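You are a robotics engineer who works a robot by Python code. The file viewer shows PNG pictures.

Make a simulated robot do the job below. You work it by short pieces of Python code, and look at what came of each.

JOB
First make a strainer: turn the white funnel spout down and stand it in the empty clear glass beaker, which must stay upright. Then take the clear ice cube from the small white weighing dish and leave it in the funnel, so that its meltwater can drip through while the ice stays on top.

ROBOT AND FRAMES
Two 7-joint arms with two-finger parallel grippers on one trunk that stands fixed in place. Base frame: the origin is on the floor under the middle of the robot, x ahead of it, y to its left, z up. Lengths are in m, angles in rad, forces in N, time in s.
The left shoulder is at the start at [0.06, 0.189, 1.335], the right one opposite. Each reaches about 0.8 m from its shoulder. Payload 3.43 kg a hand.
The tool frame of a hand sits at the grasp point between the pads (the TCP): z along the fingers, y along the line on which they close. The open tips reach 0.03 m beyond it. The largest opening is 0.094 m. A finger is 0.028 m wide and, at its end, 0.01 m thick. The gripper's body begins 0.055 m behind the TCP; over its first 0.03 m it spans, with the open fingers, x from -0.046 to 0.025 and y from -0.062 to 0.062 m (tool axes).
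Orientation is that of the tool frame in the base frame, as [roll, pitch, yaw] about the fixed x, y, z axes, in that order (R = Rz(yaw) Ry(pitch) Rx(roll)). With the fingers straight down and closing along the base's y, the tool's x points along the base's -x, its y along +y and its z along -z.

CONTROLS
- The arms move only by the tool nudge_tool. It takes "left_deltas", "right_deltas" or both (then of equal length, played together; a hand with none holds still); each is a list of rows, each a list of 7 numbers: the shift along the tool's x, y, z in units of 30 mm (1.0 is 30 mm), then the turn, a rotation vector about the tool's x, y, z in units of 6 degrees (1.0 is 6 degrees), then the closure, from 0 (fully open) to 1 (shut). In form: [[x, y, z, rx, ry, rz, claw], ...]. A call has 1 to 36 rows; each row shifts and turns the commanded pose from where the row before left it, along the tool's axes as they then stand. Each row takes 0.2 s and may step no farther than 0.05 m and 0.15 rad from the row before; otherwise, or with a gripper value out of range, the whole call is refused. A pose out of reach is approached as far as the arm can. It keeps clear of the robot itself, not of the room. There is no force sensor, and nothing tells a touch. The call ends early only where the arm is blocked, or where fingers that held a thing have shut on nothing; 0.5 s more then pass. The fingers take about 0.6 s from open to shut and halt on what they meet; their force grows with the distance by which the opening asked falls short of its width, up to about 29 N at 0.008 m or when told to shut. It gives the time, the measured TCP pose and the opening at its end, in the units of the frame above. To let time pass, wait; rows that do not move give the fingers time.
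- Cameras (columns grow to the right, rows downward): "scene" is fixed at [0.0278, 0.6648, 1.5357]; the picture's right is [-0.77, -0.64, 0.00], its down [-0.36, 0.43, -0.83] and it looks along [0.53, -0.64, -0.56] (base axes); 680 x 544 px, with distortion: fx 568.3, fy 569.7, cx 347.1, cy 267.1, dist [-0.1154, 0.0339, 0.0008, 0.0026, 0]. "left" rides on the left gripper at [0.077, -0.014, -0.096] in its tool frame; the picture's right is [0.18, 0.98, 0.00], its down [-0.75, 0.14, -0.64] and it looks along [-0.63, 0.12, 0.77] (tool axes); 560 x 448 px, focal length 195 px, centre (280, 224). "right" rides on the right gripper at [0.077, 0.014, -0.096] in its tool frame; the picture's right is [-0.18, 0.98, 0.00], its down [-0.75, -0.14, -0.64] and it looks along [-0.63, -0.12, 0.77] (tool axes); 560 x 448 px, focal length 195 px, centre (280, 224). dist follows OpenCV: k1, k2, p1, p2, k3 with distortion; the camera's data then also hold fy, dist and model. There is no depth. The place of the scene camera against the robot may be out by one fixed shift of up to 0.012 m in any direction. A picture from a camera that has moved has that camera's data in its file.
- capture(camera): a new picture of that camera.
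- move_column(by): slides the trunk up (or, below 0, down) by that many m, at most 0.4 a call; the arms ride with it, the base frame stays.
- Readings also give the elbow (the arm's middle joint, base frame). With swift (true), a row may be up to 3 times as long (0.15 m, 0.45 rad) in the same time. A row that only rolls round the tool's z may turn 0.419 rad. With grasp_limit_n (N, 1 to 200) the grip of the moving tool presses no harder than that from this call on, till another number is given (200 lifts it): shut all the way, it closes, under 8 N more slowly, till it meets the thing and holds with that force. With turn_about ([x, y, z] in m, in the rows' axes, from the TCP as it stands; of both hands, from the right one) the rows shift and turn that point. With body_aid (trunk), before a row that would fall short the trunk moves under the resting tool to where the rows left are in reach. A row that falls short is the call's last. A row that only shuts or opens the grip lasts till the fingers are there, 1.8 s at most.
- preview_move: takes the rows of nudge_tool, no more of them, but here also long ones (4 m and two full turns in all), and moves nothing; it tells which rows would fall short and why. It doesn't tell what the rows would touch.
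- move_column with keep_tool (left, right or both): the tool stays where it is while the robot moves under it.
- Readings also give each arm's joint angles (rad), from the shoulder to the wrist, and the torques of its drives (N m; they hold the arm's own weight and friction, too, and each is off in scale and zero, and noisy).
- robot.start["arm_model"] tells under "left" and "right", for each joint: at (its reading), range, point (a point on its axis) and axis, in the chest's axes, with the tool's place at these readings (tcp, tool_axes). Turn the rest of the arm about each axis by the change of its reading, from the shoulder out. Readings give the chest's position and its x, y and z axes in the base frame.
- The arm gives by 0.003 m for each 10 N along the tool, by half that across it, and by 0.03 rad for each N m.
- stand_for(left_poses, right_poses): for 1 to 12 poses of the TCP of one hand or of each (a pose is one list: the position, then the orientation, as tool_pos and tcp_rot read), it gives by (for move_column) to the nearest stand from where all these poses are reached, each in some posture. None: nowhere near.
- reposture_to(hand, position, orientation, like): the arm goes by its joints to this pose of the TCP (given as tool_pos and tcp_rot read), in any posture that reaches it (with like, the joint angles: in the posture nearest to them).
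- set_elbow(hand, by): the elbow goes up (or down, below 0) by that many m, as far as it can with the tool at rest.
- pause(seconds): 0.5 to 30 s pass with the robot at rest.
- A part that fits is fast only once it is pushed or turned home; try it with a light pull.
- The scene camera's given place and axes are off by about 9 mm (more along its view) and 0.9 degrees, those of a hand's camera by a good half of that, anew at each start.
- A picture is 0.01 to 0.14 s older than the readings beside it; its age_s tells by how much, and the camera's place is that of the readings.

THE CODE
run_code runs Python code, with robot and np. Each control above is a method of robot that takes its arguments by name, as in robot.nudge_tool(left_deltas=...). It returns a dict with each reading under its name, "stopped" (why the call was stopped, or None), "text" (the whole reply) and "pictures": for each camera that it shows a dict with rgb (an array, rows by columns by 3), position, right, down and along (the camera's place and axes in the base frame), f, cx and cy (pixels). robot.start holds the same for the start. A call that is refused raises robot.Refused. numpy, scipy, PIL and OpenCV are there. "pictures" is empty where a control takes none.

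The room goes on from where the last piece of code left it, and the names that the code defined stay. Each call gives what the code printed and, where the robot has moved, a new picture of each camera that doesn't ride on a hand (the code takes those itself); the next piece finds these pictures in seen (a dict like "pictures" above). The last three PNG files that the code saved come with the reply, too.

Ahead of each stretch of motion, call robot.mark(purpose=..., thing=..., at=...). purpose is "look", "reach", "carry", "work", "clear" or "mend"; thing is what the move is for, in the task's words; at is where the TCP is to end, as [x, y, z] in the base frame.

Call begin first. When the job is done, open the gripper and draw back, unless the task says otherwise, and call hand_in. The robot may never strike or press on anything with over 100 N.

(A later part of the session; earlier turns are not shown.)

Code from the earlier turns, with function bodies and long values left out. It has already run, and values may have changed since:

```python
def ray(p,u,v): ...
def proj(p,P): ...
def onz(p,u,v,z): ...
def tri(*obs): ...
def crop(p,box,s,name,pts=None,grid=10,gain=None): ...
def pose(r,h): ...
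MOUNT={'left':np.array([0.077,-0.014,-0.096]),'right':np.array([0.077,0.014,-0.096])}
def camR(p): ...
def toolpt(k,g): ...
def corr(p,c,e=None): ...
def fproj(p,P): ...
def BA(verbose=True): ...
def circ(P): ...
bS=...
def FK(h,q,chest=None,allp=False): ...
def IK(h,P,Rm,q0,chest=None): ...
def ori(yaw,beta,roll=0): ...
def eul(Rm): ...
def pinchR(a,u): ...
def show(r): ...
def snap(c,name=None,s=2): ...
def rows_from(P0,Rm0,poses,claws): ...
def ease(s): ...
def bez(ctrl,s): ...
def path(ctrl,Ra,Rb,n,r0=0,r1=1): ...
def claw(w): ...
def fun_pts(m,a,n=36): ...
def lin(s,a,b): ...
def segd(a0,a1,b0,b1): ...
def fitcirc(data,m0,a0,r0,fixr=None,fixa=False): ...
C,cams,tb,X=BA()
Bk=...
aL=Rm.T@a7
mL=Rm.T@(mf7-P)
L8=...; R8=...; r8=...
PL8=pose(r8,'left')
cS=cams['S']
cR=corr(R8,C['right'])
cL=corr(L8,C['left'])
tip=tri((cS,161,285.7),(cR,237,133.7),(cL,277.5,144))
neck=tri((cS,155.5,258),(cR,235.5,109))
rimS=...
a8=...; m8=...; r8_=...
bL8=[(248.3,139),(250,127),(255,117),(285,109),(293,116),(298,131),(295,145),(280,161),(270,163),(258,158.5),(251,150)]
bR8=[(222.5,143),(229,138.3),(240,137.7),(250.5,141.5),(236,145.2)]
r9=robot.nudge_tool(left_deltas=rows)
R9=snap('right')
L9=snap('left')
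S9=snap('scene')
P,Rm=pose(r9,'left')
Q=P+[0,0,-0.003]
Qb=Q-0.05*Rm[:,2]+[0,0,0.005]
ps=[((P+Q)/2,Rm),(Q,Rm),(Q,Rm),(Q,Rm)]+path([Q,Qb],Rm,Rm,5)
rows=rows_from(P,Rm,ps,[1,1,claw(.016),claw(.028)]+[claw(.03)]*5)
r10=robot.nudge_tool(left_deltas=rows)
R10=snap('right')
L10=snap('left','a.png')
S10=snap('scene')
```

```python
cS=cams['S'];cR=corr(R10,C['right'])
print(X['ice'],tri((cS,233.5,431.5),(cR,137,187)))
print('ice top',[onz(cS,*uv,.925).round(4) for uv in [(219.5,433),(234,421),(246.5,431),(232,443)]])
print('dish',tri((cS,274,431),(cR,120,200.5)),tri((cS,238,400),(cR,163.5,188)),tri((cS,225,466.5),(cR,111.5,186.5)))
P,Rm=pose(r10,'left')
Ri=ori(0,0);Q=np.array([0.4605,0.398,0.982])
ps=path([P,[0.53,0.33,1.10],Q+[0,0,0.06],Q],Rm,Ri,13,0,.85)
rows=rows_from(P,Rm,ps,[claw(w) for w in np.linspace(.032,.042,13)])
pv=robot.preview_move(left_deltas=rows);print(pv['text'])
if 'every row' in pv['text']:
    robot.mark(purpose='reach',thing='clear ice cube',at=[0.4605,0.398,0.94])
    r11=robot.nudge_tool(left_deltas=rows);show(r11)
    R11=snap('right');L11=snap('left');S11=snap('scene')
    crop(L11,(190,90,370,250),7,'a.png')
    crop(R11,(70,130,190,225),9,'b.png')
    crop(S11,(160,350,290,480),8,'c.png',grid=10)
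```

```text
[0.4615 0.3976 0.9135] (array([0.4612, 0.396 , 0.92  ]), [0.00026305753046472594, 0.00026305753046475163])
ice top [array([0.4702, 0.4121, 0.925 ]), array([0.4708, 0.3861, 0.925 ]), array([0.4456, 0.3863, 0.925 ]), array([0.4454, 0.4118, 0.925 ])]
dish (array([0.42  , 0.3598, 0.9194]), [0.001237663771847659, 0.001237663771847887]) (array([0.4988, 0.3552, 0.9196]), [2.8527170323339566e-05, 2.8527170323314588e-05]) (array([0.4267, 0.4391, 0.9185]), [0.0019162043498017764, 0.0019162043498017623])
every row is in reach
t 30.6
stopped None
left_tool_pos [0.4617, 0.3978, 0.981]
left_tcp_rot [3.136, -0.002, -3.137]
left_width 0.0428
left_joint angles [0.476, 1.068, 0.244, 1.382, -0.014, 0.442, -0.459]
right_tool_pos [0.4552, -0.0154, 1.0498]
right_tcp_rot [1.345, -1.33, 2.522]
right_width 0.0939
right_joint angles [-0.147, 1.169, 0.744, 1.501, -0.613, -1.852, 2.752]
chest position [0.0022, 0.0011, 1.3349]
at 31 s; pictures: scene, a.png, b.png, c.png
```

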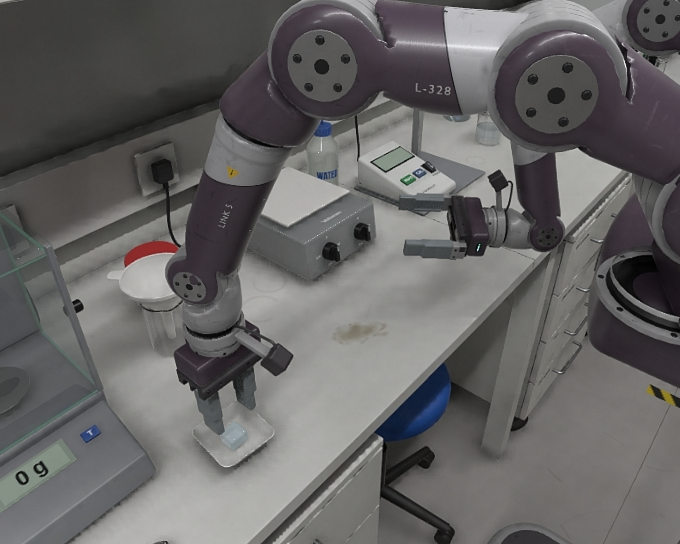

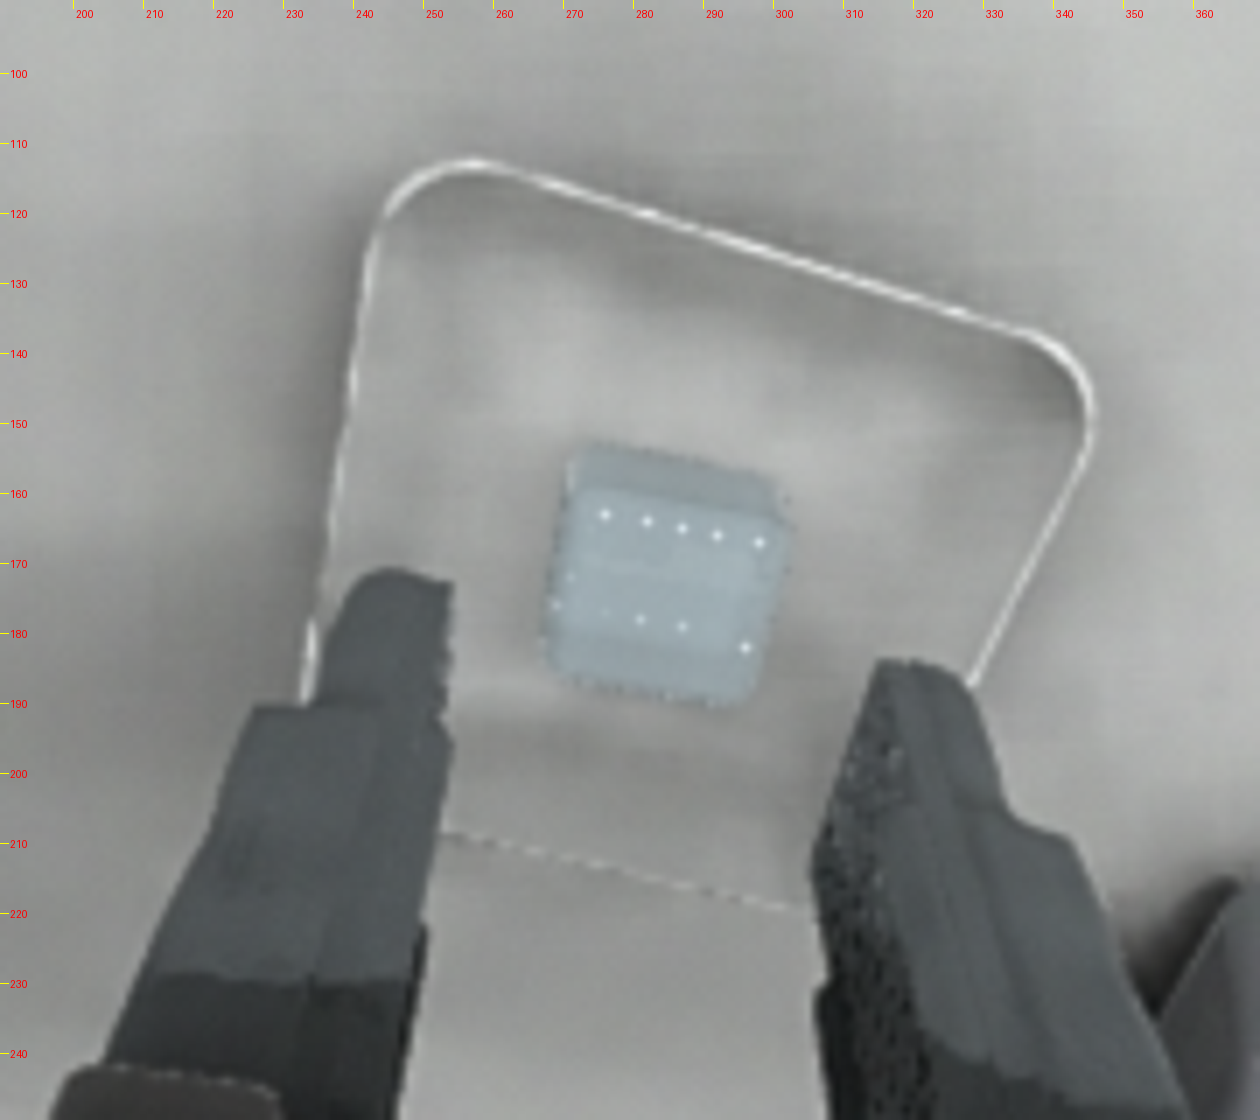

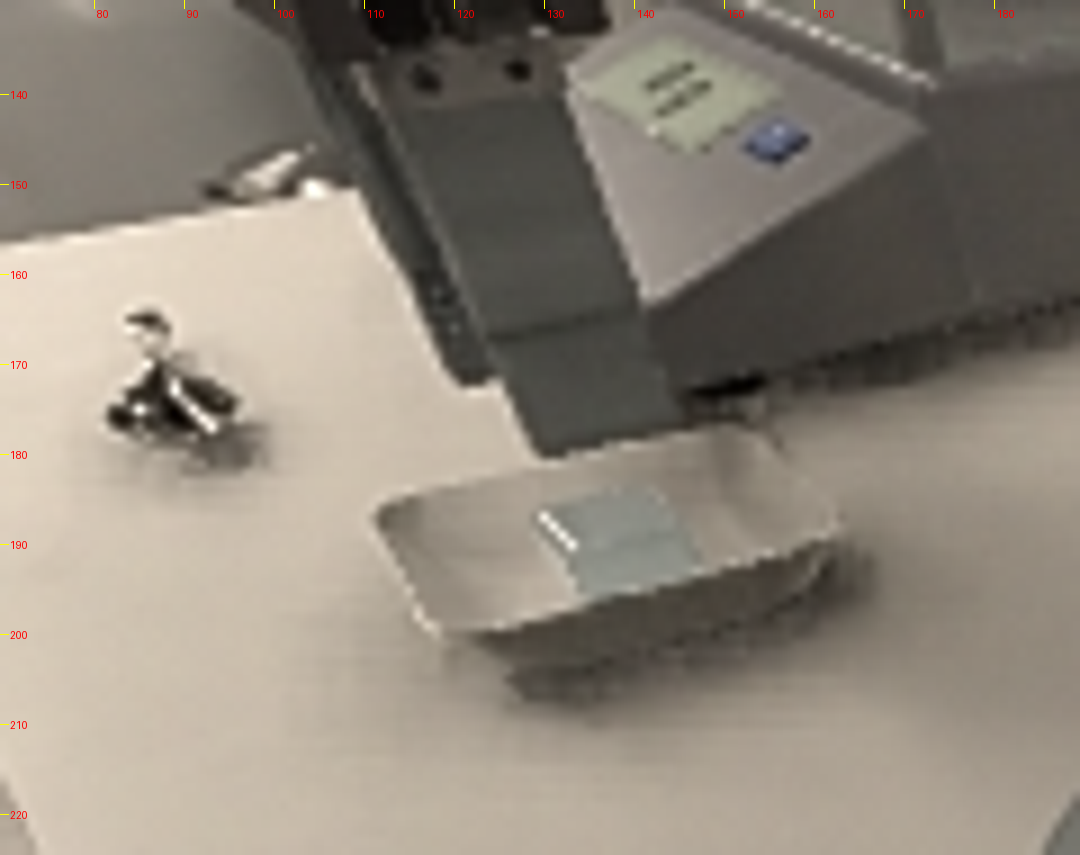

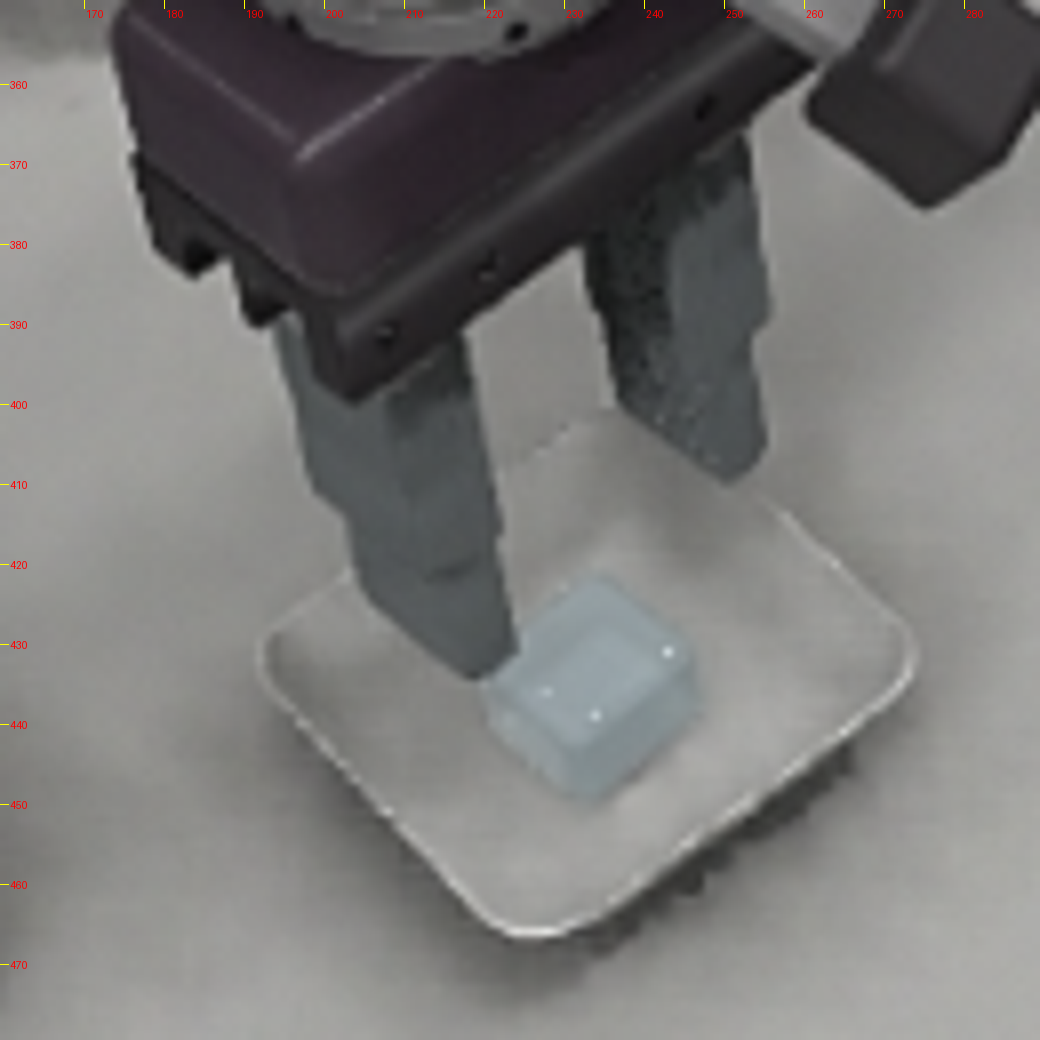

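```python
PL11=pose(r11,'left');P,Rm=PL11
def handcam(p,h,PP):
    q=dict(p);q['position']=PP[0]+PP[1]@MOUNT[h];return corr(q,C[h])
cL=handcam(L11,'left',PL11)
top=[(270,158.5),(303,164),(296,191),(266,186.3)]
for z in(.92,.924):
    T=np.array([onz(cL,*uv,z) for uv in top]);print(z,T,T.mean(0))
print('bottom',[onz(cL,*uv,.902) for uv in[(271,152),(301,157)]])
print(tri((cL,284,175.5),(cS,233.3,431.7),(cR,137,187)))
print('tips pred',fproj(cL,P+np.array([[.0134,-.0214,.0295],[.0134,.0214,.0295],[-.0134,.0214,.0295]])@Rm.T),fproj(cS,P+np.array([[.0134,-.0214,.0295],[.0134,.0214,.0295],[-.0134,-.0214,.0295]])@Rm.T))
print(tri((cL,254.3,172.7),(cS,250.5,410)),tri((cL,315,184),(cS,224,431)),tri((cS,255.3,406),(cR,130.5,180.7),(cL,243,171)))
```

```text
0.92 [[0.4486 0.3847 0.92  ]
 [0.448  0.4131 0.92  ]
 [0.4746 0.4135 0.92  ]
 [0.4751 0.3852 0.92  ]] [0.4616 0.3991 0.92  ]
0.924 [[0.4471 0.3847 0.924 ]
 [0.4465 0.4123 0.924 ]
 [0.4724 0.4127 0.924 ]
 [0.4728 0.3851 0.924 ]] [0.4597 0.3987 0.924 ]
bottom [array([0.4496, 0.3851, 0.902 ]), array([0.4489, 0.413 , 0.902 ])]
(array([0.4613, 0.3978, 0.9199]), [0.0015294934204442923, 0.001312026256311403, 0.0007528669550758806])
tips pred [[256.6726 172.9501]
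 [315.0465 183.2023]
 [305.318  212.2495]] [[248.3641 412.4178]
 [223.3558 432.3598]
 [234.7568 402.1905]]
(array([0.4452, 0.375 , 0.9575]), [0.00029072106825350053, 0.0002907210682533466]) (array([0.4473, 0.4186, 0.9545]), [0.00010822606557082082, 0.00010822606557083598]) (array([0.4496, 0.3646, 0.9498]), [0.0020980927199214447, 0.000981068089604085, 0.002074308622152374])
at 31 s; pictures: none, as the robot has not moved
```

```python
Q=np.array([0.4615,0.3992,0.9365])
ps=path([P,Q+[0,0,0.02],Q],Rm,ori(0.5,0),6)
rows=rows_from(P,Rm,ps,[claw(.042)]*6)
robot.mark(purpose='reach',thing='clear ice cube',at=Q.tolist())
r12=robot.nudge_tool(left_deltas=rows);show(r12)
R12=snap('right');L12=snap('left');S12=snap('scene')
crop(L12,(190,110,390,280),6,'a.png')
crop(R12,(70,130,190,225),9,'b.png')
crop(S12,(160,370,290,490),8,'c.png',grid=10)
```

```text
t 32.5
stopped None
left_tool_pos [0.4629, 0.3988, 0.937]
left_tcp_rot [-3.138, -0.001, -3.136]
left_width 0.0397
left_joint angles [0.483, 1.201, 0.244, 1.278, 0.007, 0.421, -0.485]
right_tool_pos [0.4555, -0.0151, 1.0497]
right_tcp_rot [1.347, -1.336, 2.521]
right_width 0.0939
right_joint angles [-0.147, 1.169, 0.744, 1.501, -0.613, -1.85, 2.752]
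chest position [0.0026, 0.0014, 1.3348]
at 33 s; pictures: scene, a.png, b.png, c.png
```

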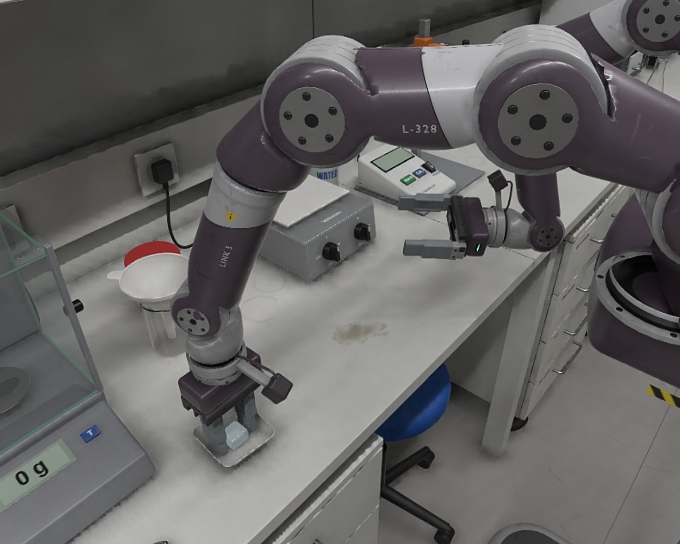

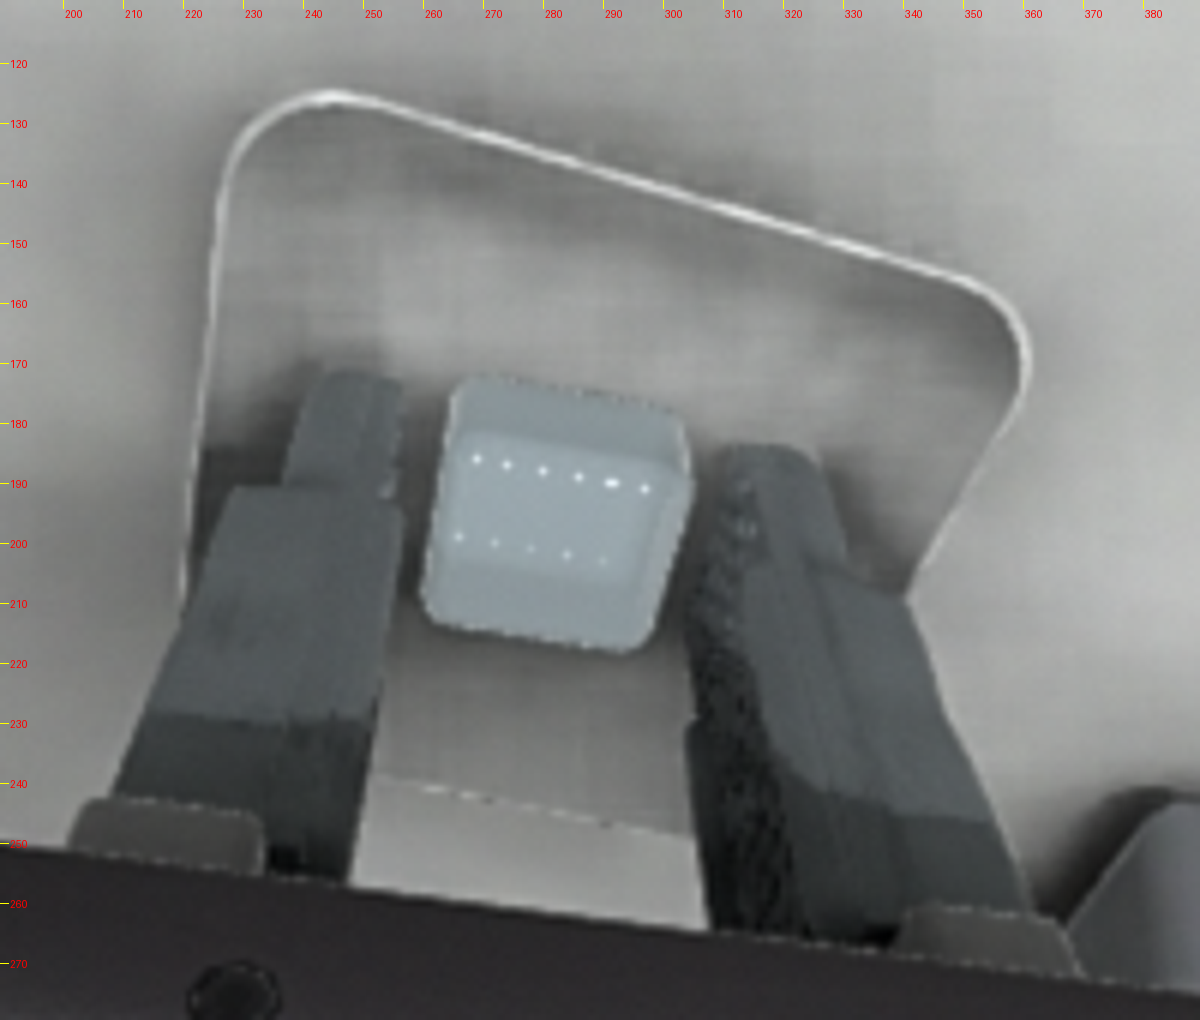

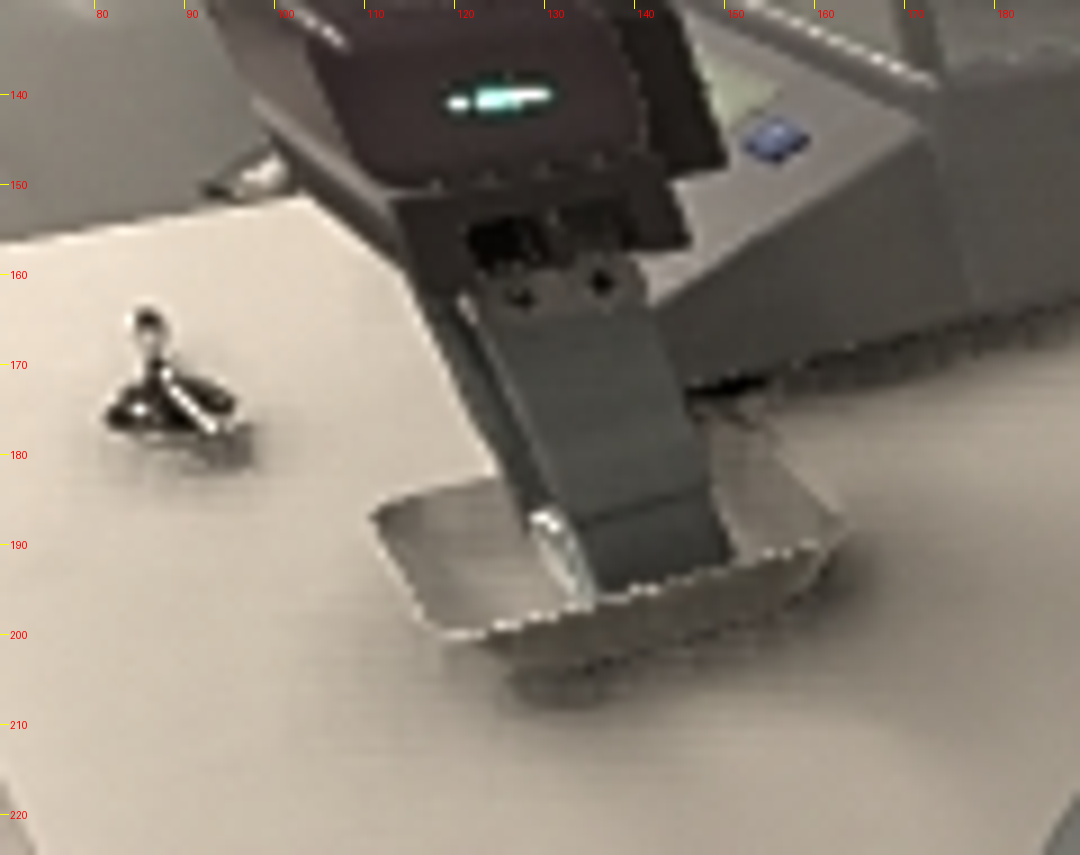

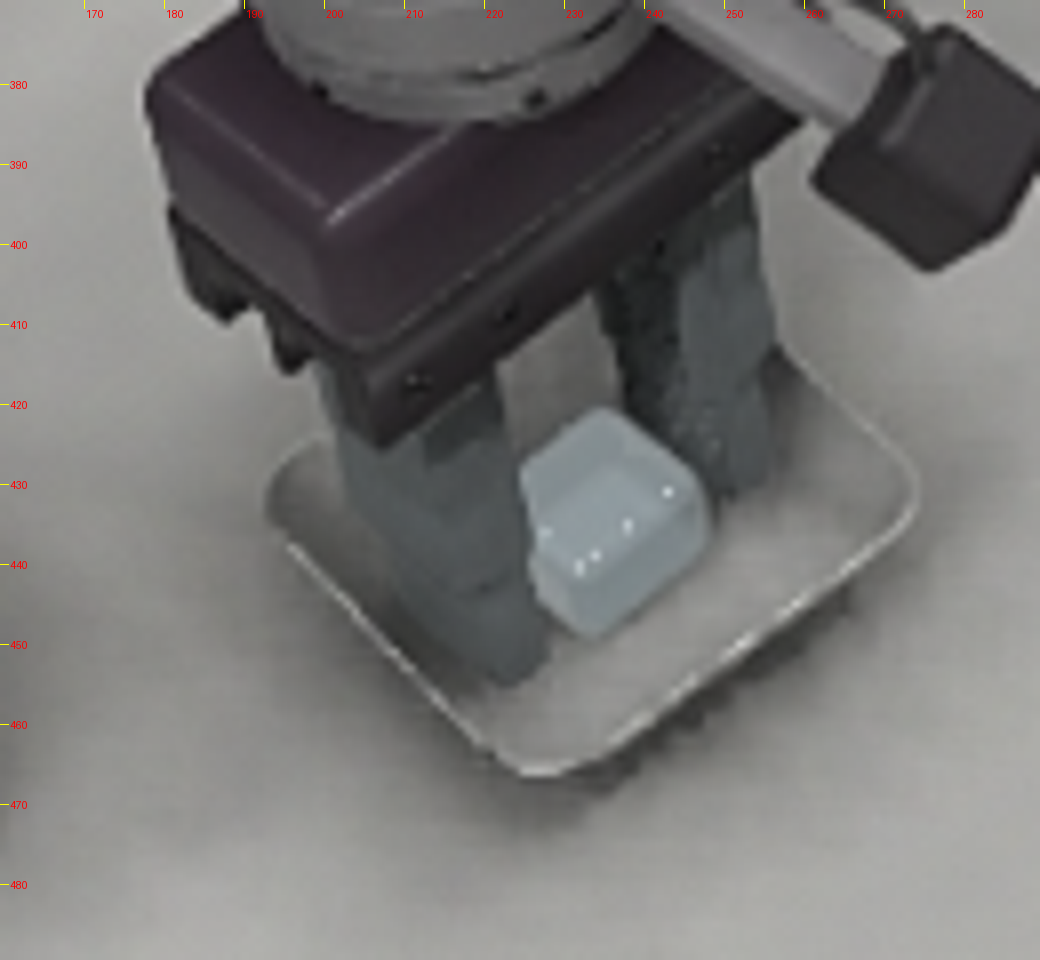

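```python
r13=robot.nudge_tool(left_deltas=[[0,0,0,0,0,0,1]],grasp_limit_n=10);show(r13)
L13=snap('left');crop(L13,(190,110,390,280),6,'a.png')
cL=handcam(L10,'left',pose(r10,'left'))
rimS=[(118.7,281),(122,270),(135,259.5),(150,254),(167,252),(185,255.3),(195,265),(193,278),(180,289.5),(160,296.5),(140,297),(125,291.5)]
rimR=[(210.3,122),(218,119),(250,118.7),(260,122.3),(250,126),(235,127),(220,126)]
Fm,Fa,Fr=fitcirc([(cS,rimS),(cR,rimR)],np.r_[Bk[:2],1.035],np.array([0,0,1.]),.056);print(Fm,Fa,Fr)
crop(L10,(240,90,400,230),7,'b.png',pts=fproj(cL,fun_pts(np.array([0.6875,0.3332,1.035]),np.array([0,0,1.]))[:36]))
```

```text
t 33.9
stopped None
left_tool_pos [0.4624, 0.3989, 0.9369]
left_tcp_rot [-3.138, -0.001, -3.136]
left_width 0.0285
left_joint angles [0.485, 1.201, 0.244, 1.276, 0.009, 0.421, -0.487]
right_tool_pos [0.4552, -0.0153, 1.0499]
right_tcp_rot [1.344, -1.331, 2.52]
right_width 0.0939
right_joint angles [-0.147, 1.169, 0.744, 1.501, -0.613, -1.852, 2.752]
chest position [0.0023, 0.0012, 1.3349]
rms 0.5
[0.6898 0.3307 1.0357] [-0.0226 -0.0008  0.9997] 0.0570691435265093
at 34 s; pictures: scene, a.png, b.png
```

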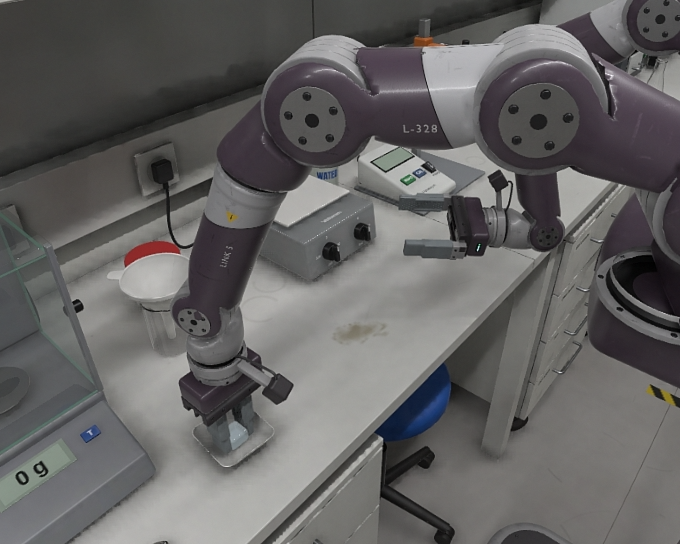

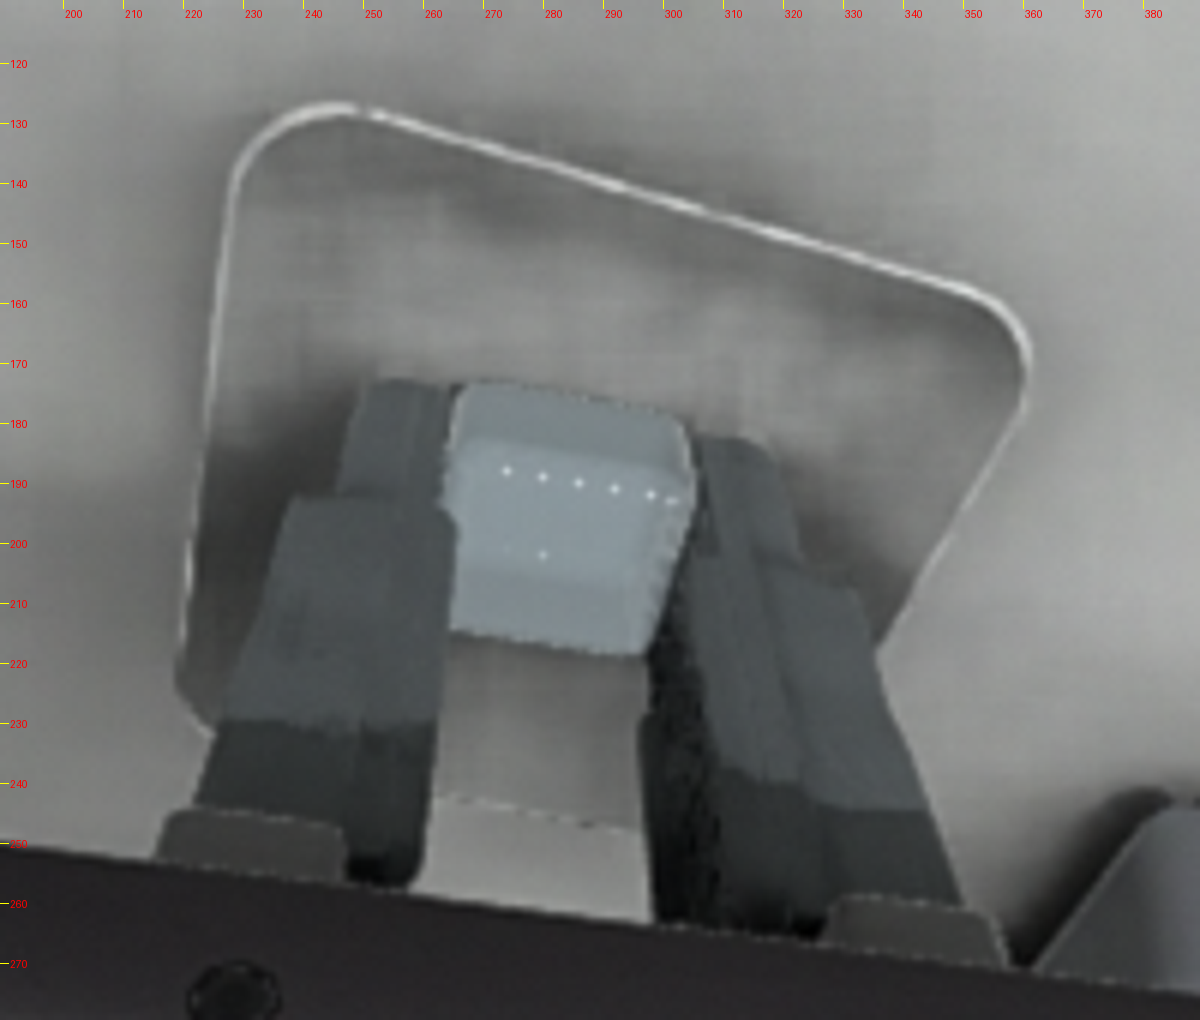

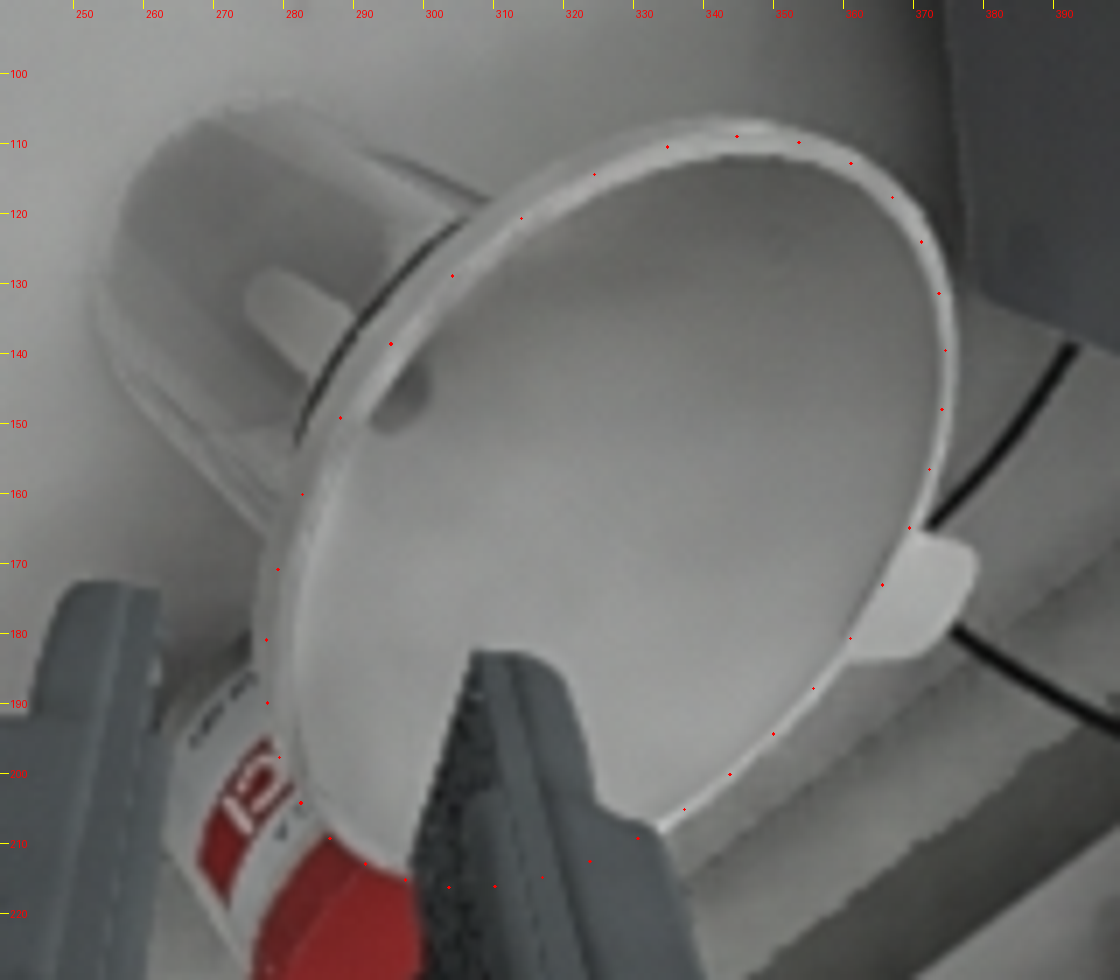

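```python
Fm=np.array([0.6872,0.333,1.035])
def clearance(Q,Rq,w):
    pts=[[sx*.014,sy*(w/2+t),z] for sx in(-1,1) for sy in(-1,1) for t,z in[(.009,.03),(.012,.02),(.012,.01),(.018,.01),(.018,0),(.018,-.01),(.018,-.02),(.02,-.04)]]+[[sx*.014,sy*.014,.036] for sx in(-1,1) for sy in(-1,1)]
    W=Q+np.array(pts)@Rq.T-Fm;h=-W[:,2];r=np.hypot(W[:,0],W[:,1])
    ri=0.052-0.7*np.clip(h-.0075,0,1);return np.min(np.where(h>-0.004,ri-r,1))
for b in (20,23):
    Rd=ori(13,b)
    for z in (1.035,1.03,1.025,1.02):
        best=max((clearance(np.r_[Fm[:2]-d*np.array([.974,.225]),z],Rd,.036),d) for d in np.arange(0,.02,.001))
        Q=np.r_[Fm[:2]-best[1]*np.array([.974,.225]),z];print(b,z,np.round(best,4),IK('left',Q,Rd,[.2,1.3,.2,.7,0,.5,0]))
P,Rm=pose(r13,'left')
Rd=ori(13,22);Qd=np.r_[Fm[:2]-0.008*np.array([.974,.225]),1.03];Qa=Qd+[-0.006,-0.0014,0.06]
n=18
ps=path([P,P+[0,0,0.16],[0.56,0.36,1.15],Qa+[-0.02,0,0.035],Qa],Rm,Rd,n,0.25,0.95)
q=r13['left_joint angles']
for Q,Rq in ps:
    q,e=IK('left',Q,Rq,q);print(Q,q,round(e,3))
rows=rows_from(P,Rm,ps+path([Qa,Qd],Rd,Rd,5),[1]*(n+5))
print(robot.preview_move(left_deltas=rows)['text'])
```

```text
20 1.035 [0.0065 0.003 ] (array([ 0.2253,  1.4382,  0.0752,  0.5699, -0.0015,  0.71  ,  0.0025]), np.float64(0.00017480375636315607))
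20 1.03 [0.003 0.003] (array([ 0.2253,  1.4569,  0.0684,  0.5585, -0.0015,  0.7095,  0.0025]), np.float64(0.00019202007718133082))
20 1.025 [-0.0005  0.003 ] (array([ 0.2253,  1.4766,  0.0606,  0.5465, -0.0015,  0.7096,  0.0025]), np.float64(0.00021222233295854453))
20 1.02 [-0.004  0.003] (array([ 0.2254,  1.4974,  0.0518,  0.5337, -0.0015,  0.7104,  0.0025]), np.float64(0.00023623731266796634))
23 1.035 [0.0068 0.003 ] (array([ 0.2253,  1.3564,  0.151 ,  0.6469, -0.002 ,  0.5867,  0.003 ]), np.float64(5.5647253476977835e-05))
23 1.03 [0.0033 0.003 ] (array([ 0.2253,  1.373 ,  0.1467,  0.6365, -0.002 ,  0.5848,  0.003 ]), np.float64(6.364035903558839e-05))
23 1.025 [-0.0002  0.003 ] (array([ 0.2253,  1.3901,  0.1418,  0.6257, -0.002 ,  0.5833,  0.003 ]), np.float64(7.261819653410438e-05))
23 1.02 [-0.0037  0.003 ] (array([ 0.2253,  1.4079,  0.1363,  0.6145, -0.002 ,  0.5823,  0.003 ]), np.float64(8.27314221124191e-05))
[0.4628 0.3988 0.9526] [ 0.4811  1.1699  0.239   1.2939  0.0049  0.442  -0.4799] 0.0
[0.4645 0.3981 0.9737] [ 0.478   1.113   0.2361  1.3328  0.0047  0.4629 -0.4765] 0.0
[0.4686 0.3965 0.9979] [ 0.4708  1.0553  0.2267  1.366   0.0045  0.4968 -0.4691] 0.0
[0.4757 0.3937 1.0233] [ 0.4585  1.0056  0.2096  1.3851  0.0042  0.5444 -0.4563] 0.0
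[0.4864 0.3896 1.0479] [ 0.4414  0.9668  0.188   1.3896  0.0076  0.5941 -0.4383] 0.0
[0.5008 0.3842 1.0702] [ 0.4208  0.9389  0.1657  1.3826  0.0164  0.6326 -0.4135] 0.0
[0.5184 0.3776 1.0889] [ 0.3968  0.9272  0.142   1.36    0.0255  0.6647 -0.381 ] 0.0
[0.5384 0.3703 1.1034] [ 0.3706  0.932   0.1179  1.3232  0.0332  0.6888 -0.3416] 0.0
[0.5599 0.3627 1.1134] [ 0.3439  0.9516  0.0948  1.2753  0.0383  0.7036 -0.2972] 0.0
[0.5817 0.3552 1.119 ] [ 0.3181  0.983   0.0734  1.2205  0.0402  0.7088 -0.2498] 0.0
[0.6025 0.3483 1.1206] [ 0.2946  1.0221  0.0548  1.1631  0.0388  0.7047 -0.2018] 0.0
[0.6214 0.3424 1.119 ] [ 0.2743  1.0643  0.0395  1.1079  0.0345  0.6921 -0.1553] 0.0
[0.6376 0.3376 1.1151] [ 0.2577  1.1055  0.0282  1.059   0.0279  0.6724 -0.1121] 0.0
[0.6505 0.3341 1.1098] [ 0.2449  1.142   0.021   1.0194  0.02    0.6474 -0.0737] 0.0
[0.6602 0.3317 1.1039] [ 0.2357  1.1716  0.0178  0.9902  0.0119  0.6198 -0.0413] 0.0
[0.6669 0.3305 1.0983] [ 0.2297  1.194   0.0172  0.9704  0.0045  0.5939 -0.0162] 0.0
[0.6711 0.3299 1.0935] [ 0.2264  1.2106  0.0176  0.9569 -0.001   0.5745  0.0005] 0.0
[0.6734 0.3298 1.09  ] [ 0.2252  1.2292  0.0125  0.9377 -0.002   0.5791  0.0031] 0.0
every row is in reach
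at 34 s; pictures: scene
```

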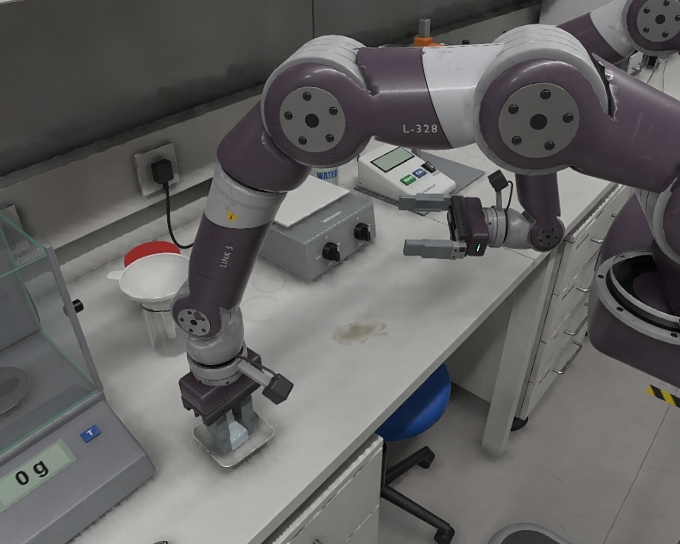

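```python
Qd=np.r_[Fm[:2]-0.003*np.array([.974,.225]),1.03];Qa=Qd+[-0.006,-0.0014,0.05]
ps=path([P,P+[0,0,0.16],[0.56,0.36,1.14],Qa+[-0.02,0,0.04],Qa],Rm,Rd,n,0.25,0.95)
rows=rows_from(P,Rm,ps,[1]*n)
robot.mark(purpose='carry',thing='clear ice cube',at=Qd.tolist())
r14=robot.nudge_tool(left_deltas=rows);show(r14);print(Qa)
R14=snap('right');L14=snap('left');S14=snap('scene')
PL14=pose(r14,'left');cL=handcam(L14,'left',PL14)
crop(L14,(190,90,390,270),6,'a.png',pts=fproj(cL,fun_pts(Fm,np.array([0,0,1.]))[:36]))
crop(R14,(190,70,290,195),9,'b.png')
crop(S14,(90,200,230,370),6,'c.png',grid=10)
```

```text
t 38.0
stopped None
left_tool_pos [0.6789, 0.3314, 1.08]
left_tcp_rot [3.14, 0.389, -2.914]
left_width 0.0285
left_joint angles [0.225, 1.236, 0.038, 0.906, -0.003, 0.571, 0.007]
right_tool_pos [0.4553, -0.0156, 1.0498]
right_tcp_rot [1.347, -1.334, 2.522]
right_width 0.0939
right_joint angles [-0.147, 1.169, 0.744, 1.503, -0.613, -1.852, 2.752]
chest position [0.0028, -0.0008, 1.3338]
[0.6783 0.3309 1.08  ]
at 38 s; pictures: scene, a.png, b.png, c.png
```

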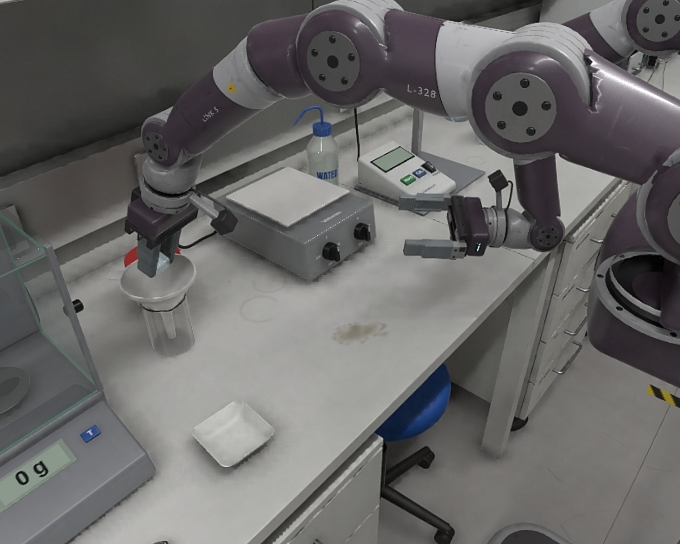

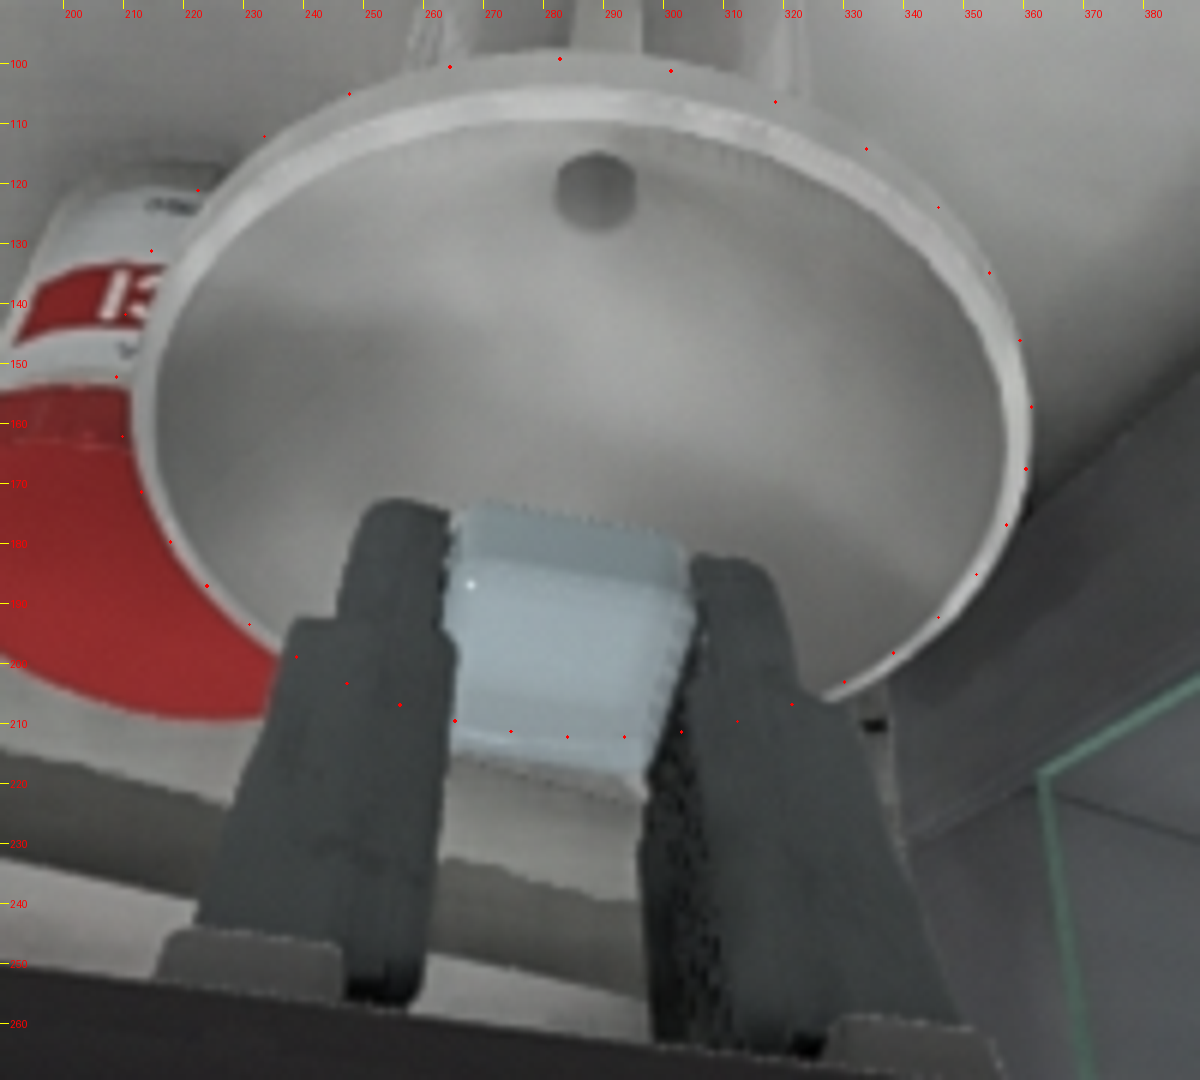

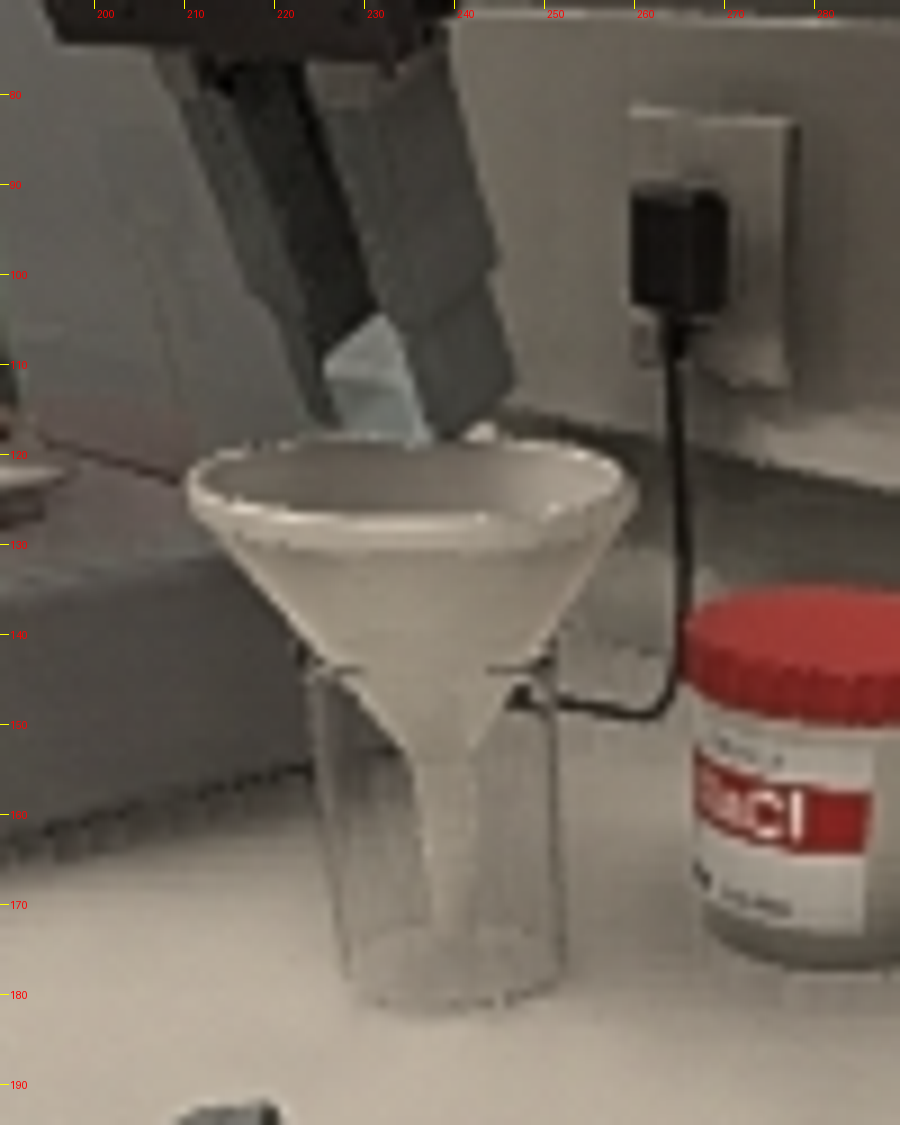

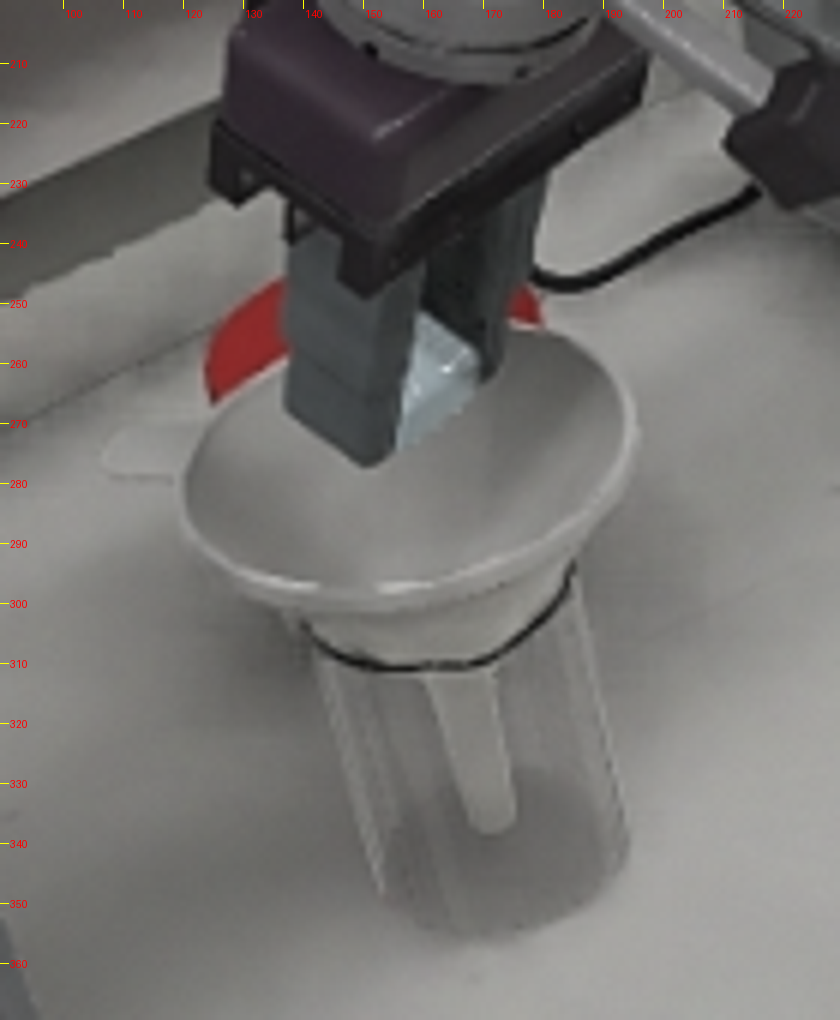

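```python
P,Rm=PL14
Qd2=Qd+[0.002,0.0008,0.0]
ps=path([P,Qd2+[0,0,0.02],Qd2],Rm,Rd,7)
rows=rows_from(P,Rm,ps,[1]*7)+[[0,0,0,0,0,0,claw(.035)]]
robot.mark(purpose='carry',thing='clear ice cube',at=Qd2.tolist())
r15=robot.nudge_tool(left_deltas=rows);show(r15);print(Qd2)
R15=snap('right');L15=snap('left');S15=snap('scene')
crop(L15,(170,60,400,270),5,'a.png')
crop(R15,(190,70,290,195),9,'b.png')
crop(S15,(90,200,230,370),6,'c.png',grid=10)
```

```text
t 39.8
stopped None
left_tool_pos [0.6848, 0.333, 1.0308]
left_tcp_rot [3.14, 0.384, -2.915]
left_width 0.0355
left_joint angles [0.227, 1.412, 0.01, 0.752, -0.003, 0.579, 0.003]
right_tool_pos [0.4551, -0.0156, 1.0499]
right_tcp_rot [1.345, -1.334, 2.522]
right_width 0.0939
right_joint angles [-0.147, 1.169, 0.744, 1.503, -0.613, -1.854, 2.752]
chest position [0.0027, -0.0008, 1.3338]
[0.6863 0.3331 1.03  ]
at 40 s; pictures: scene, a.png, b.png, c.png
```

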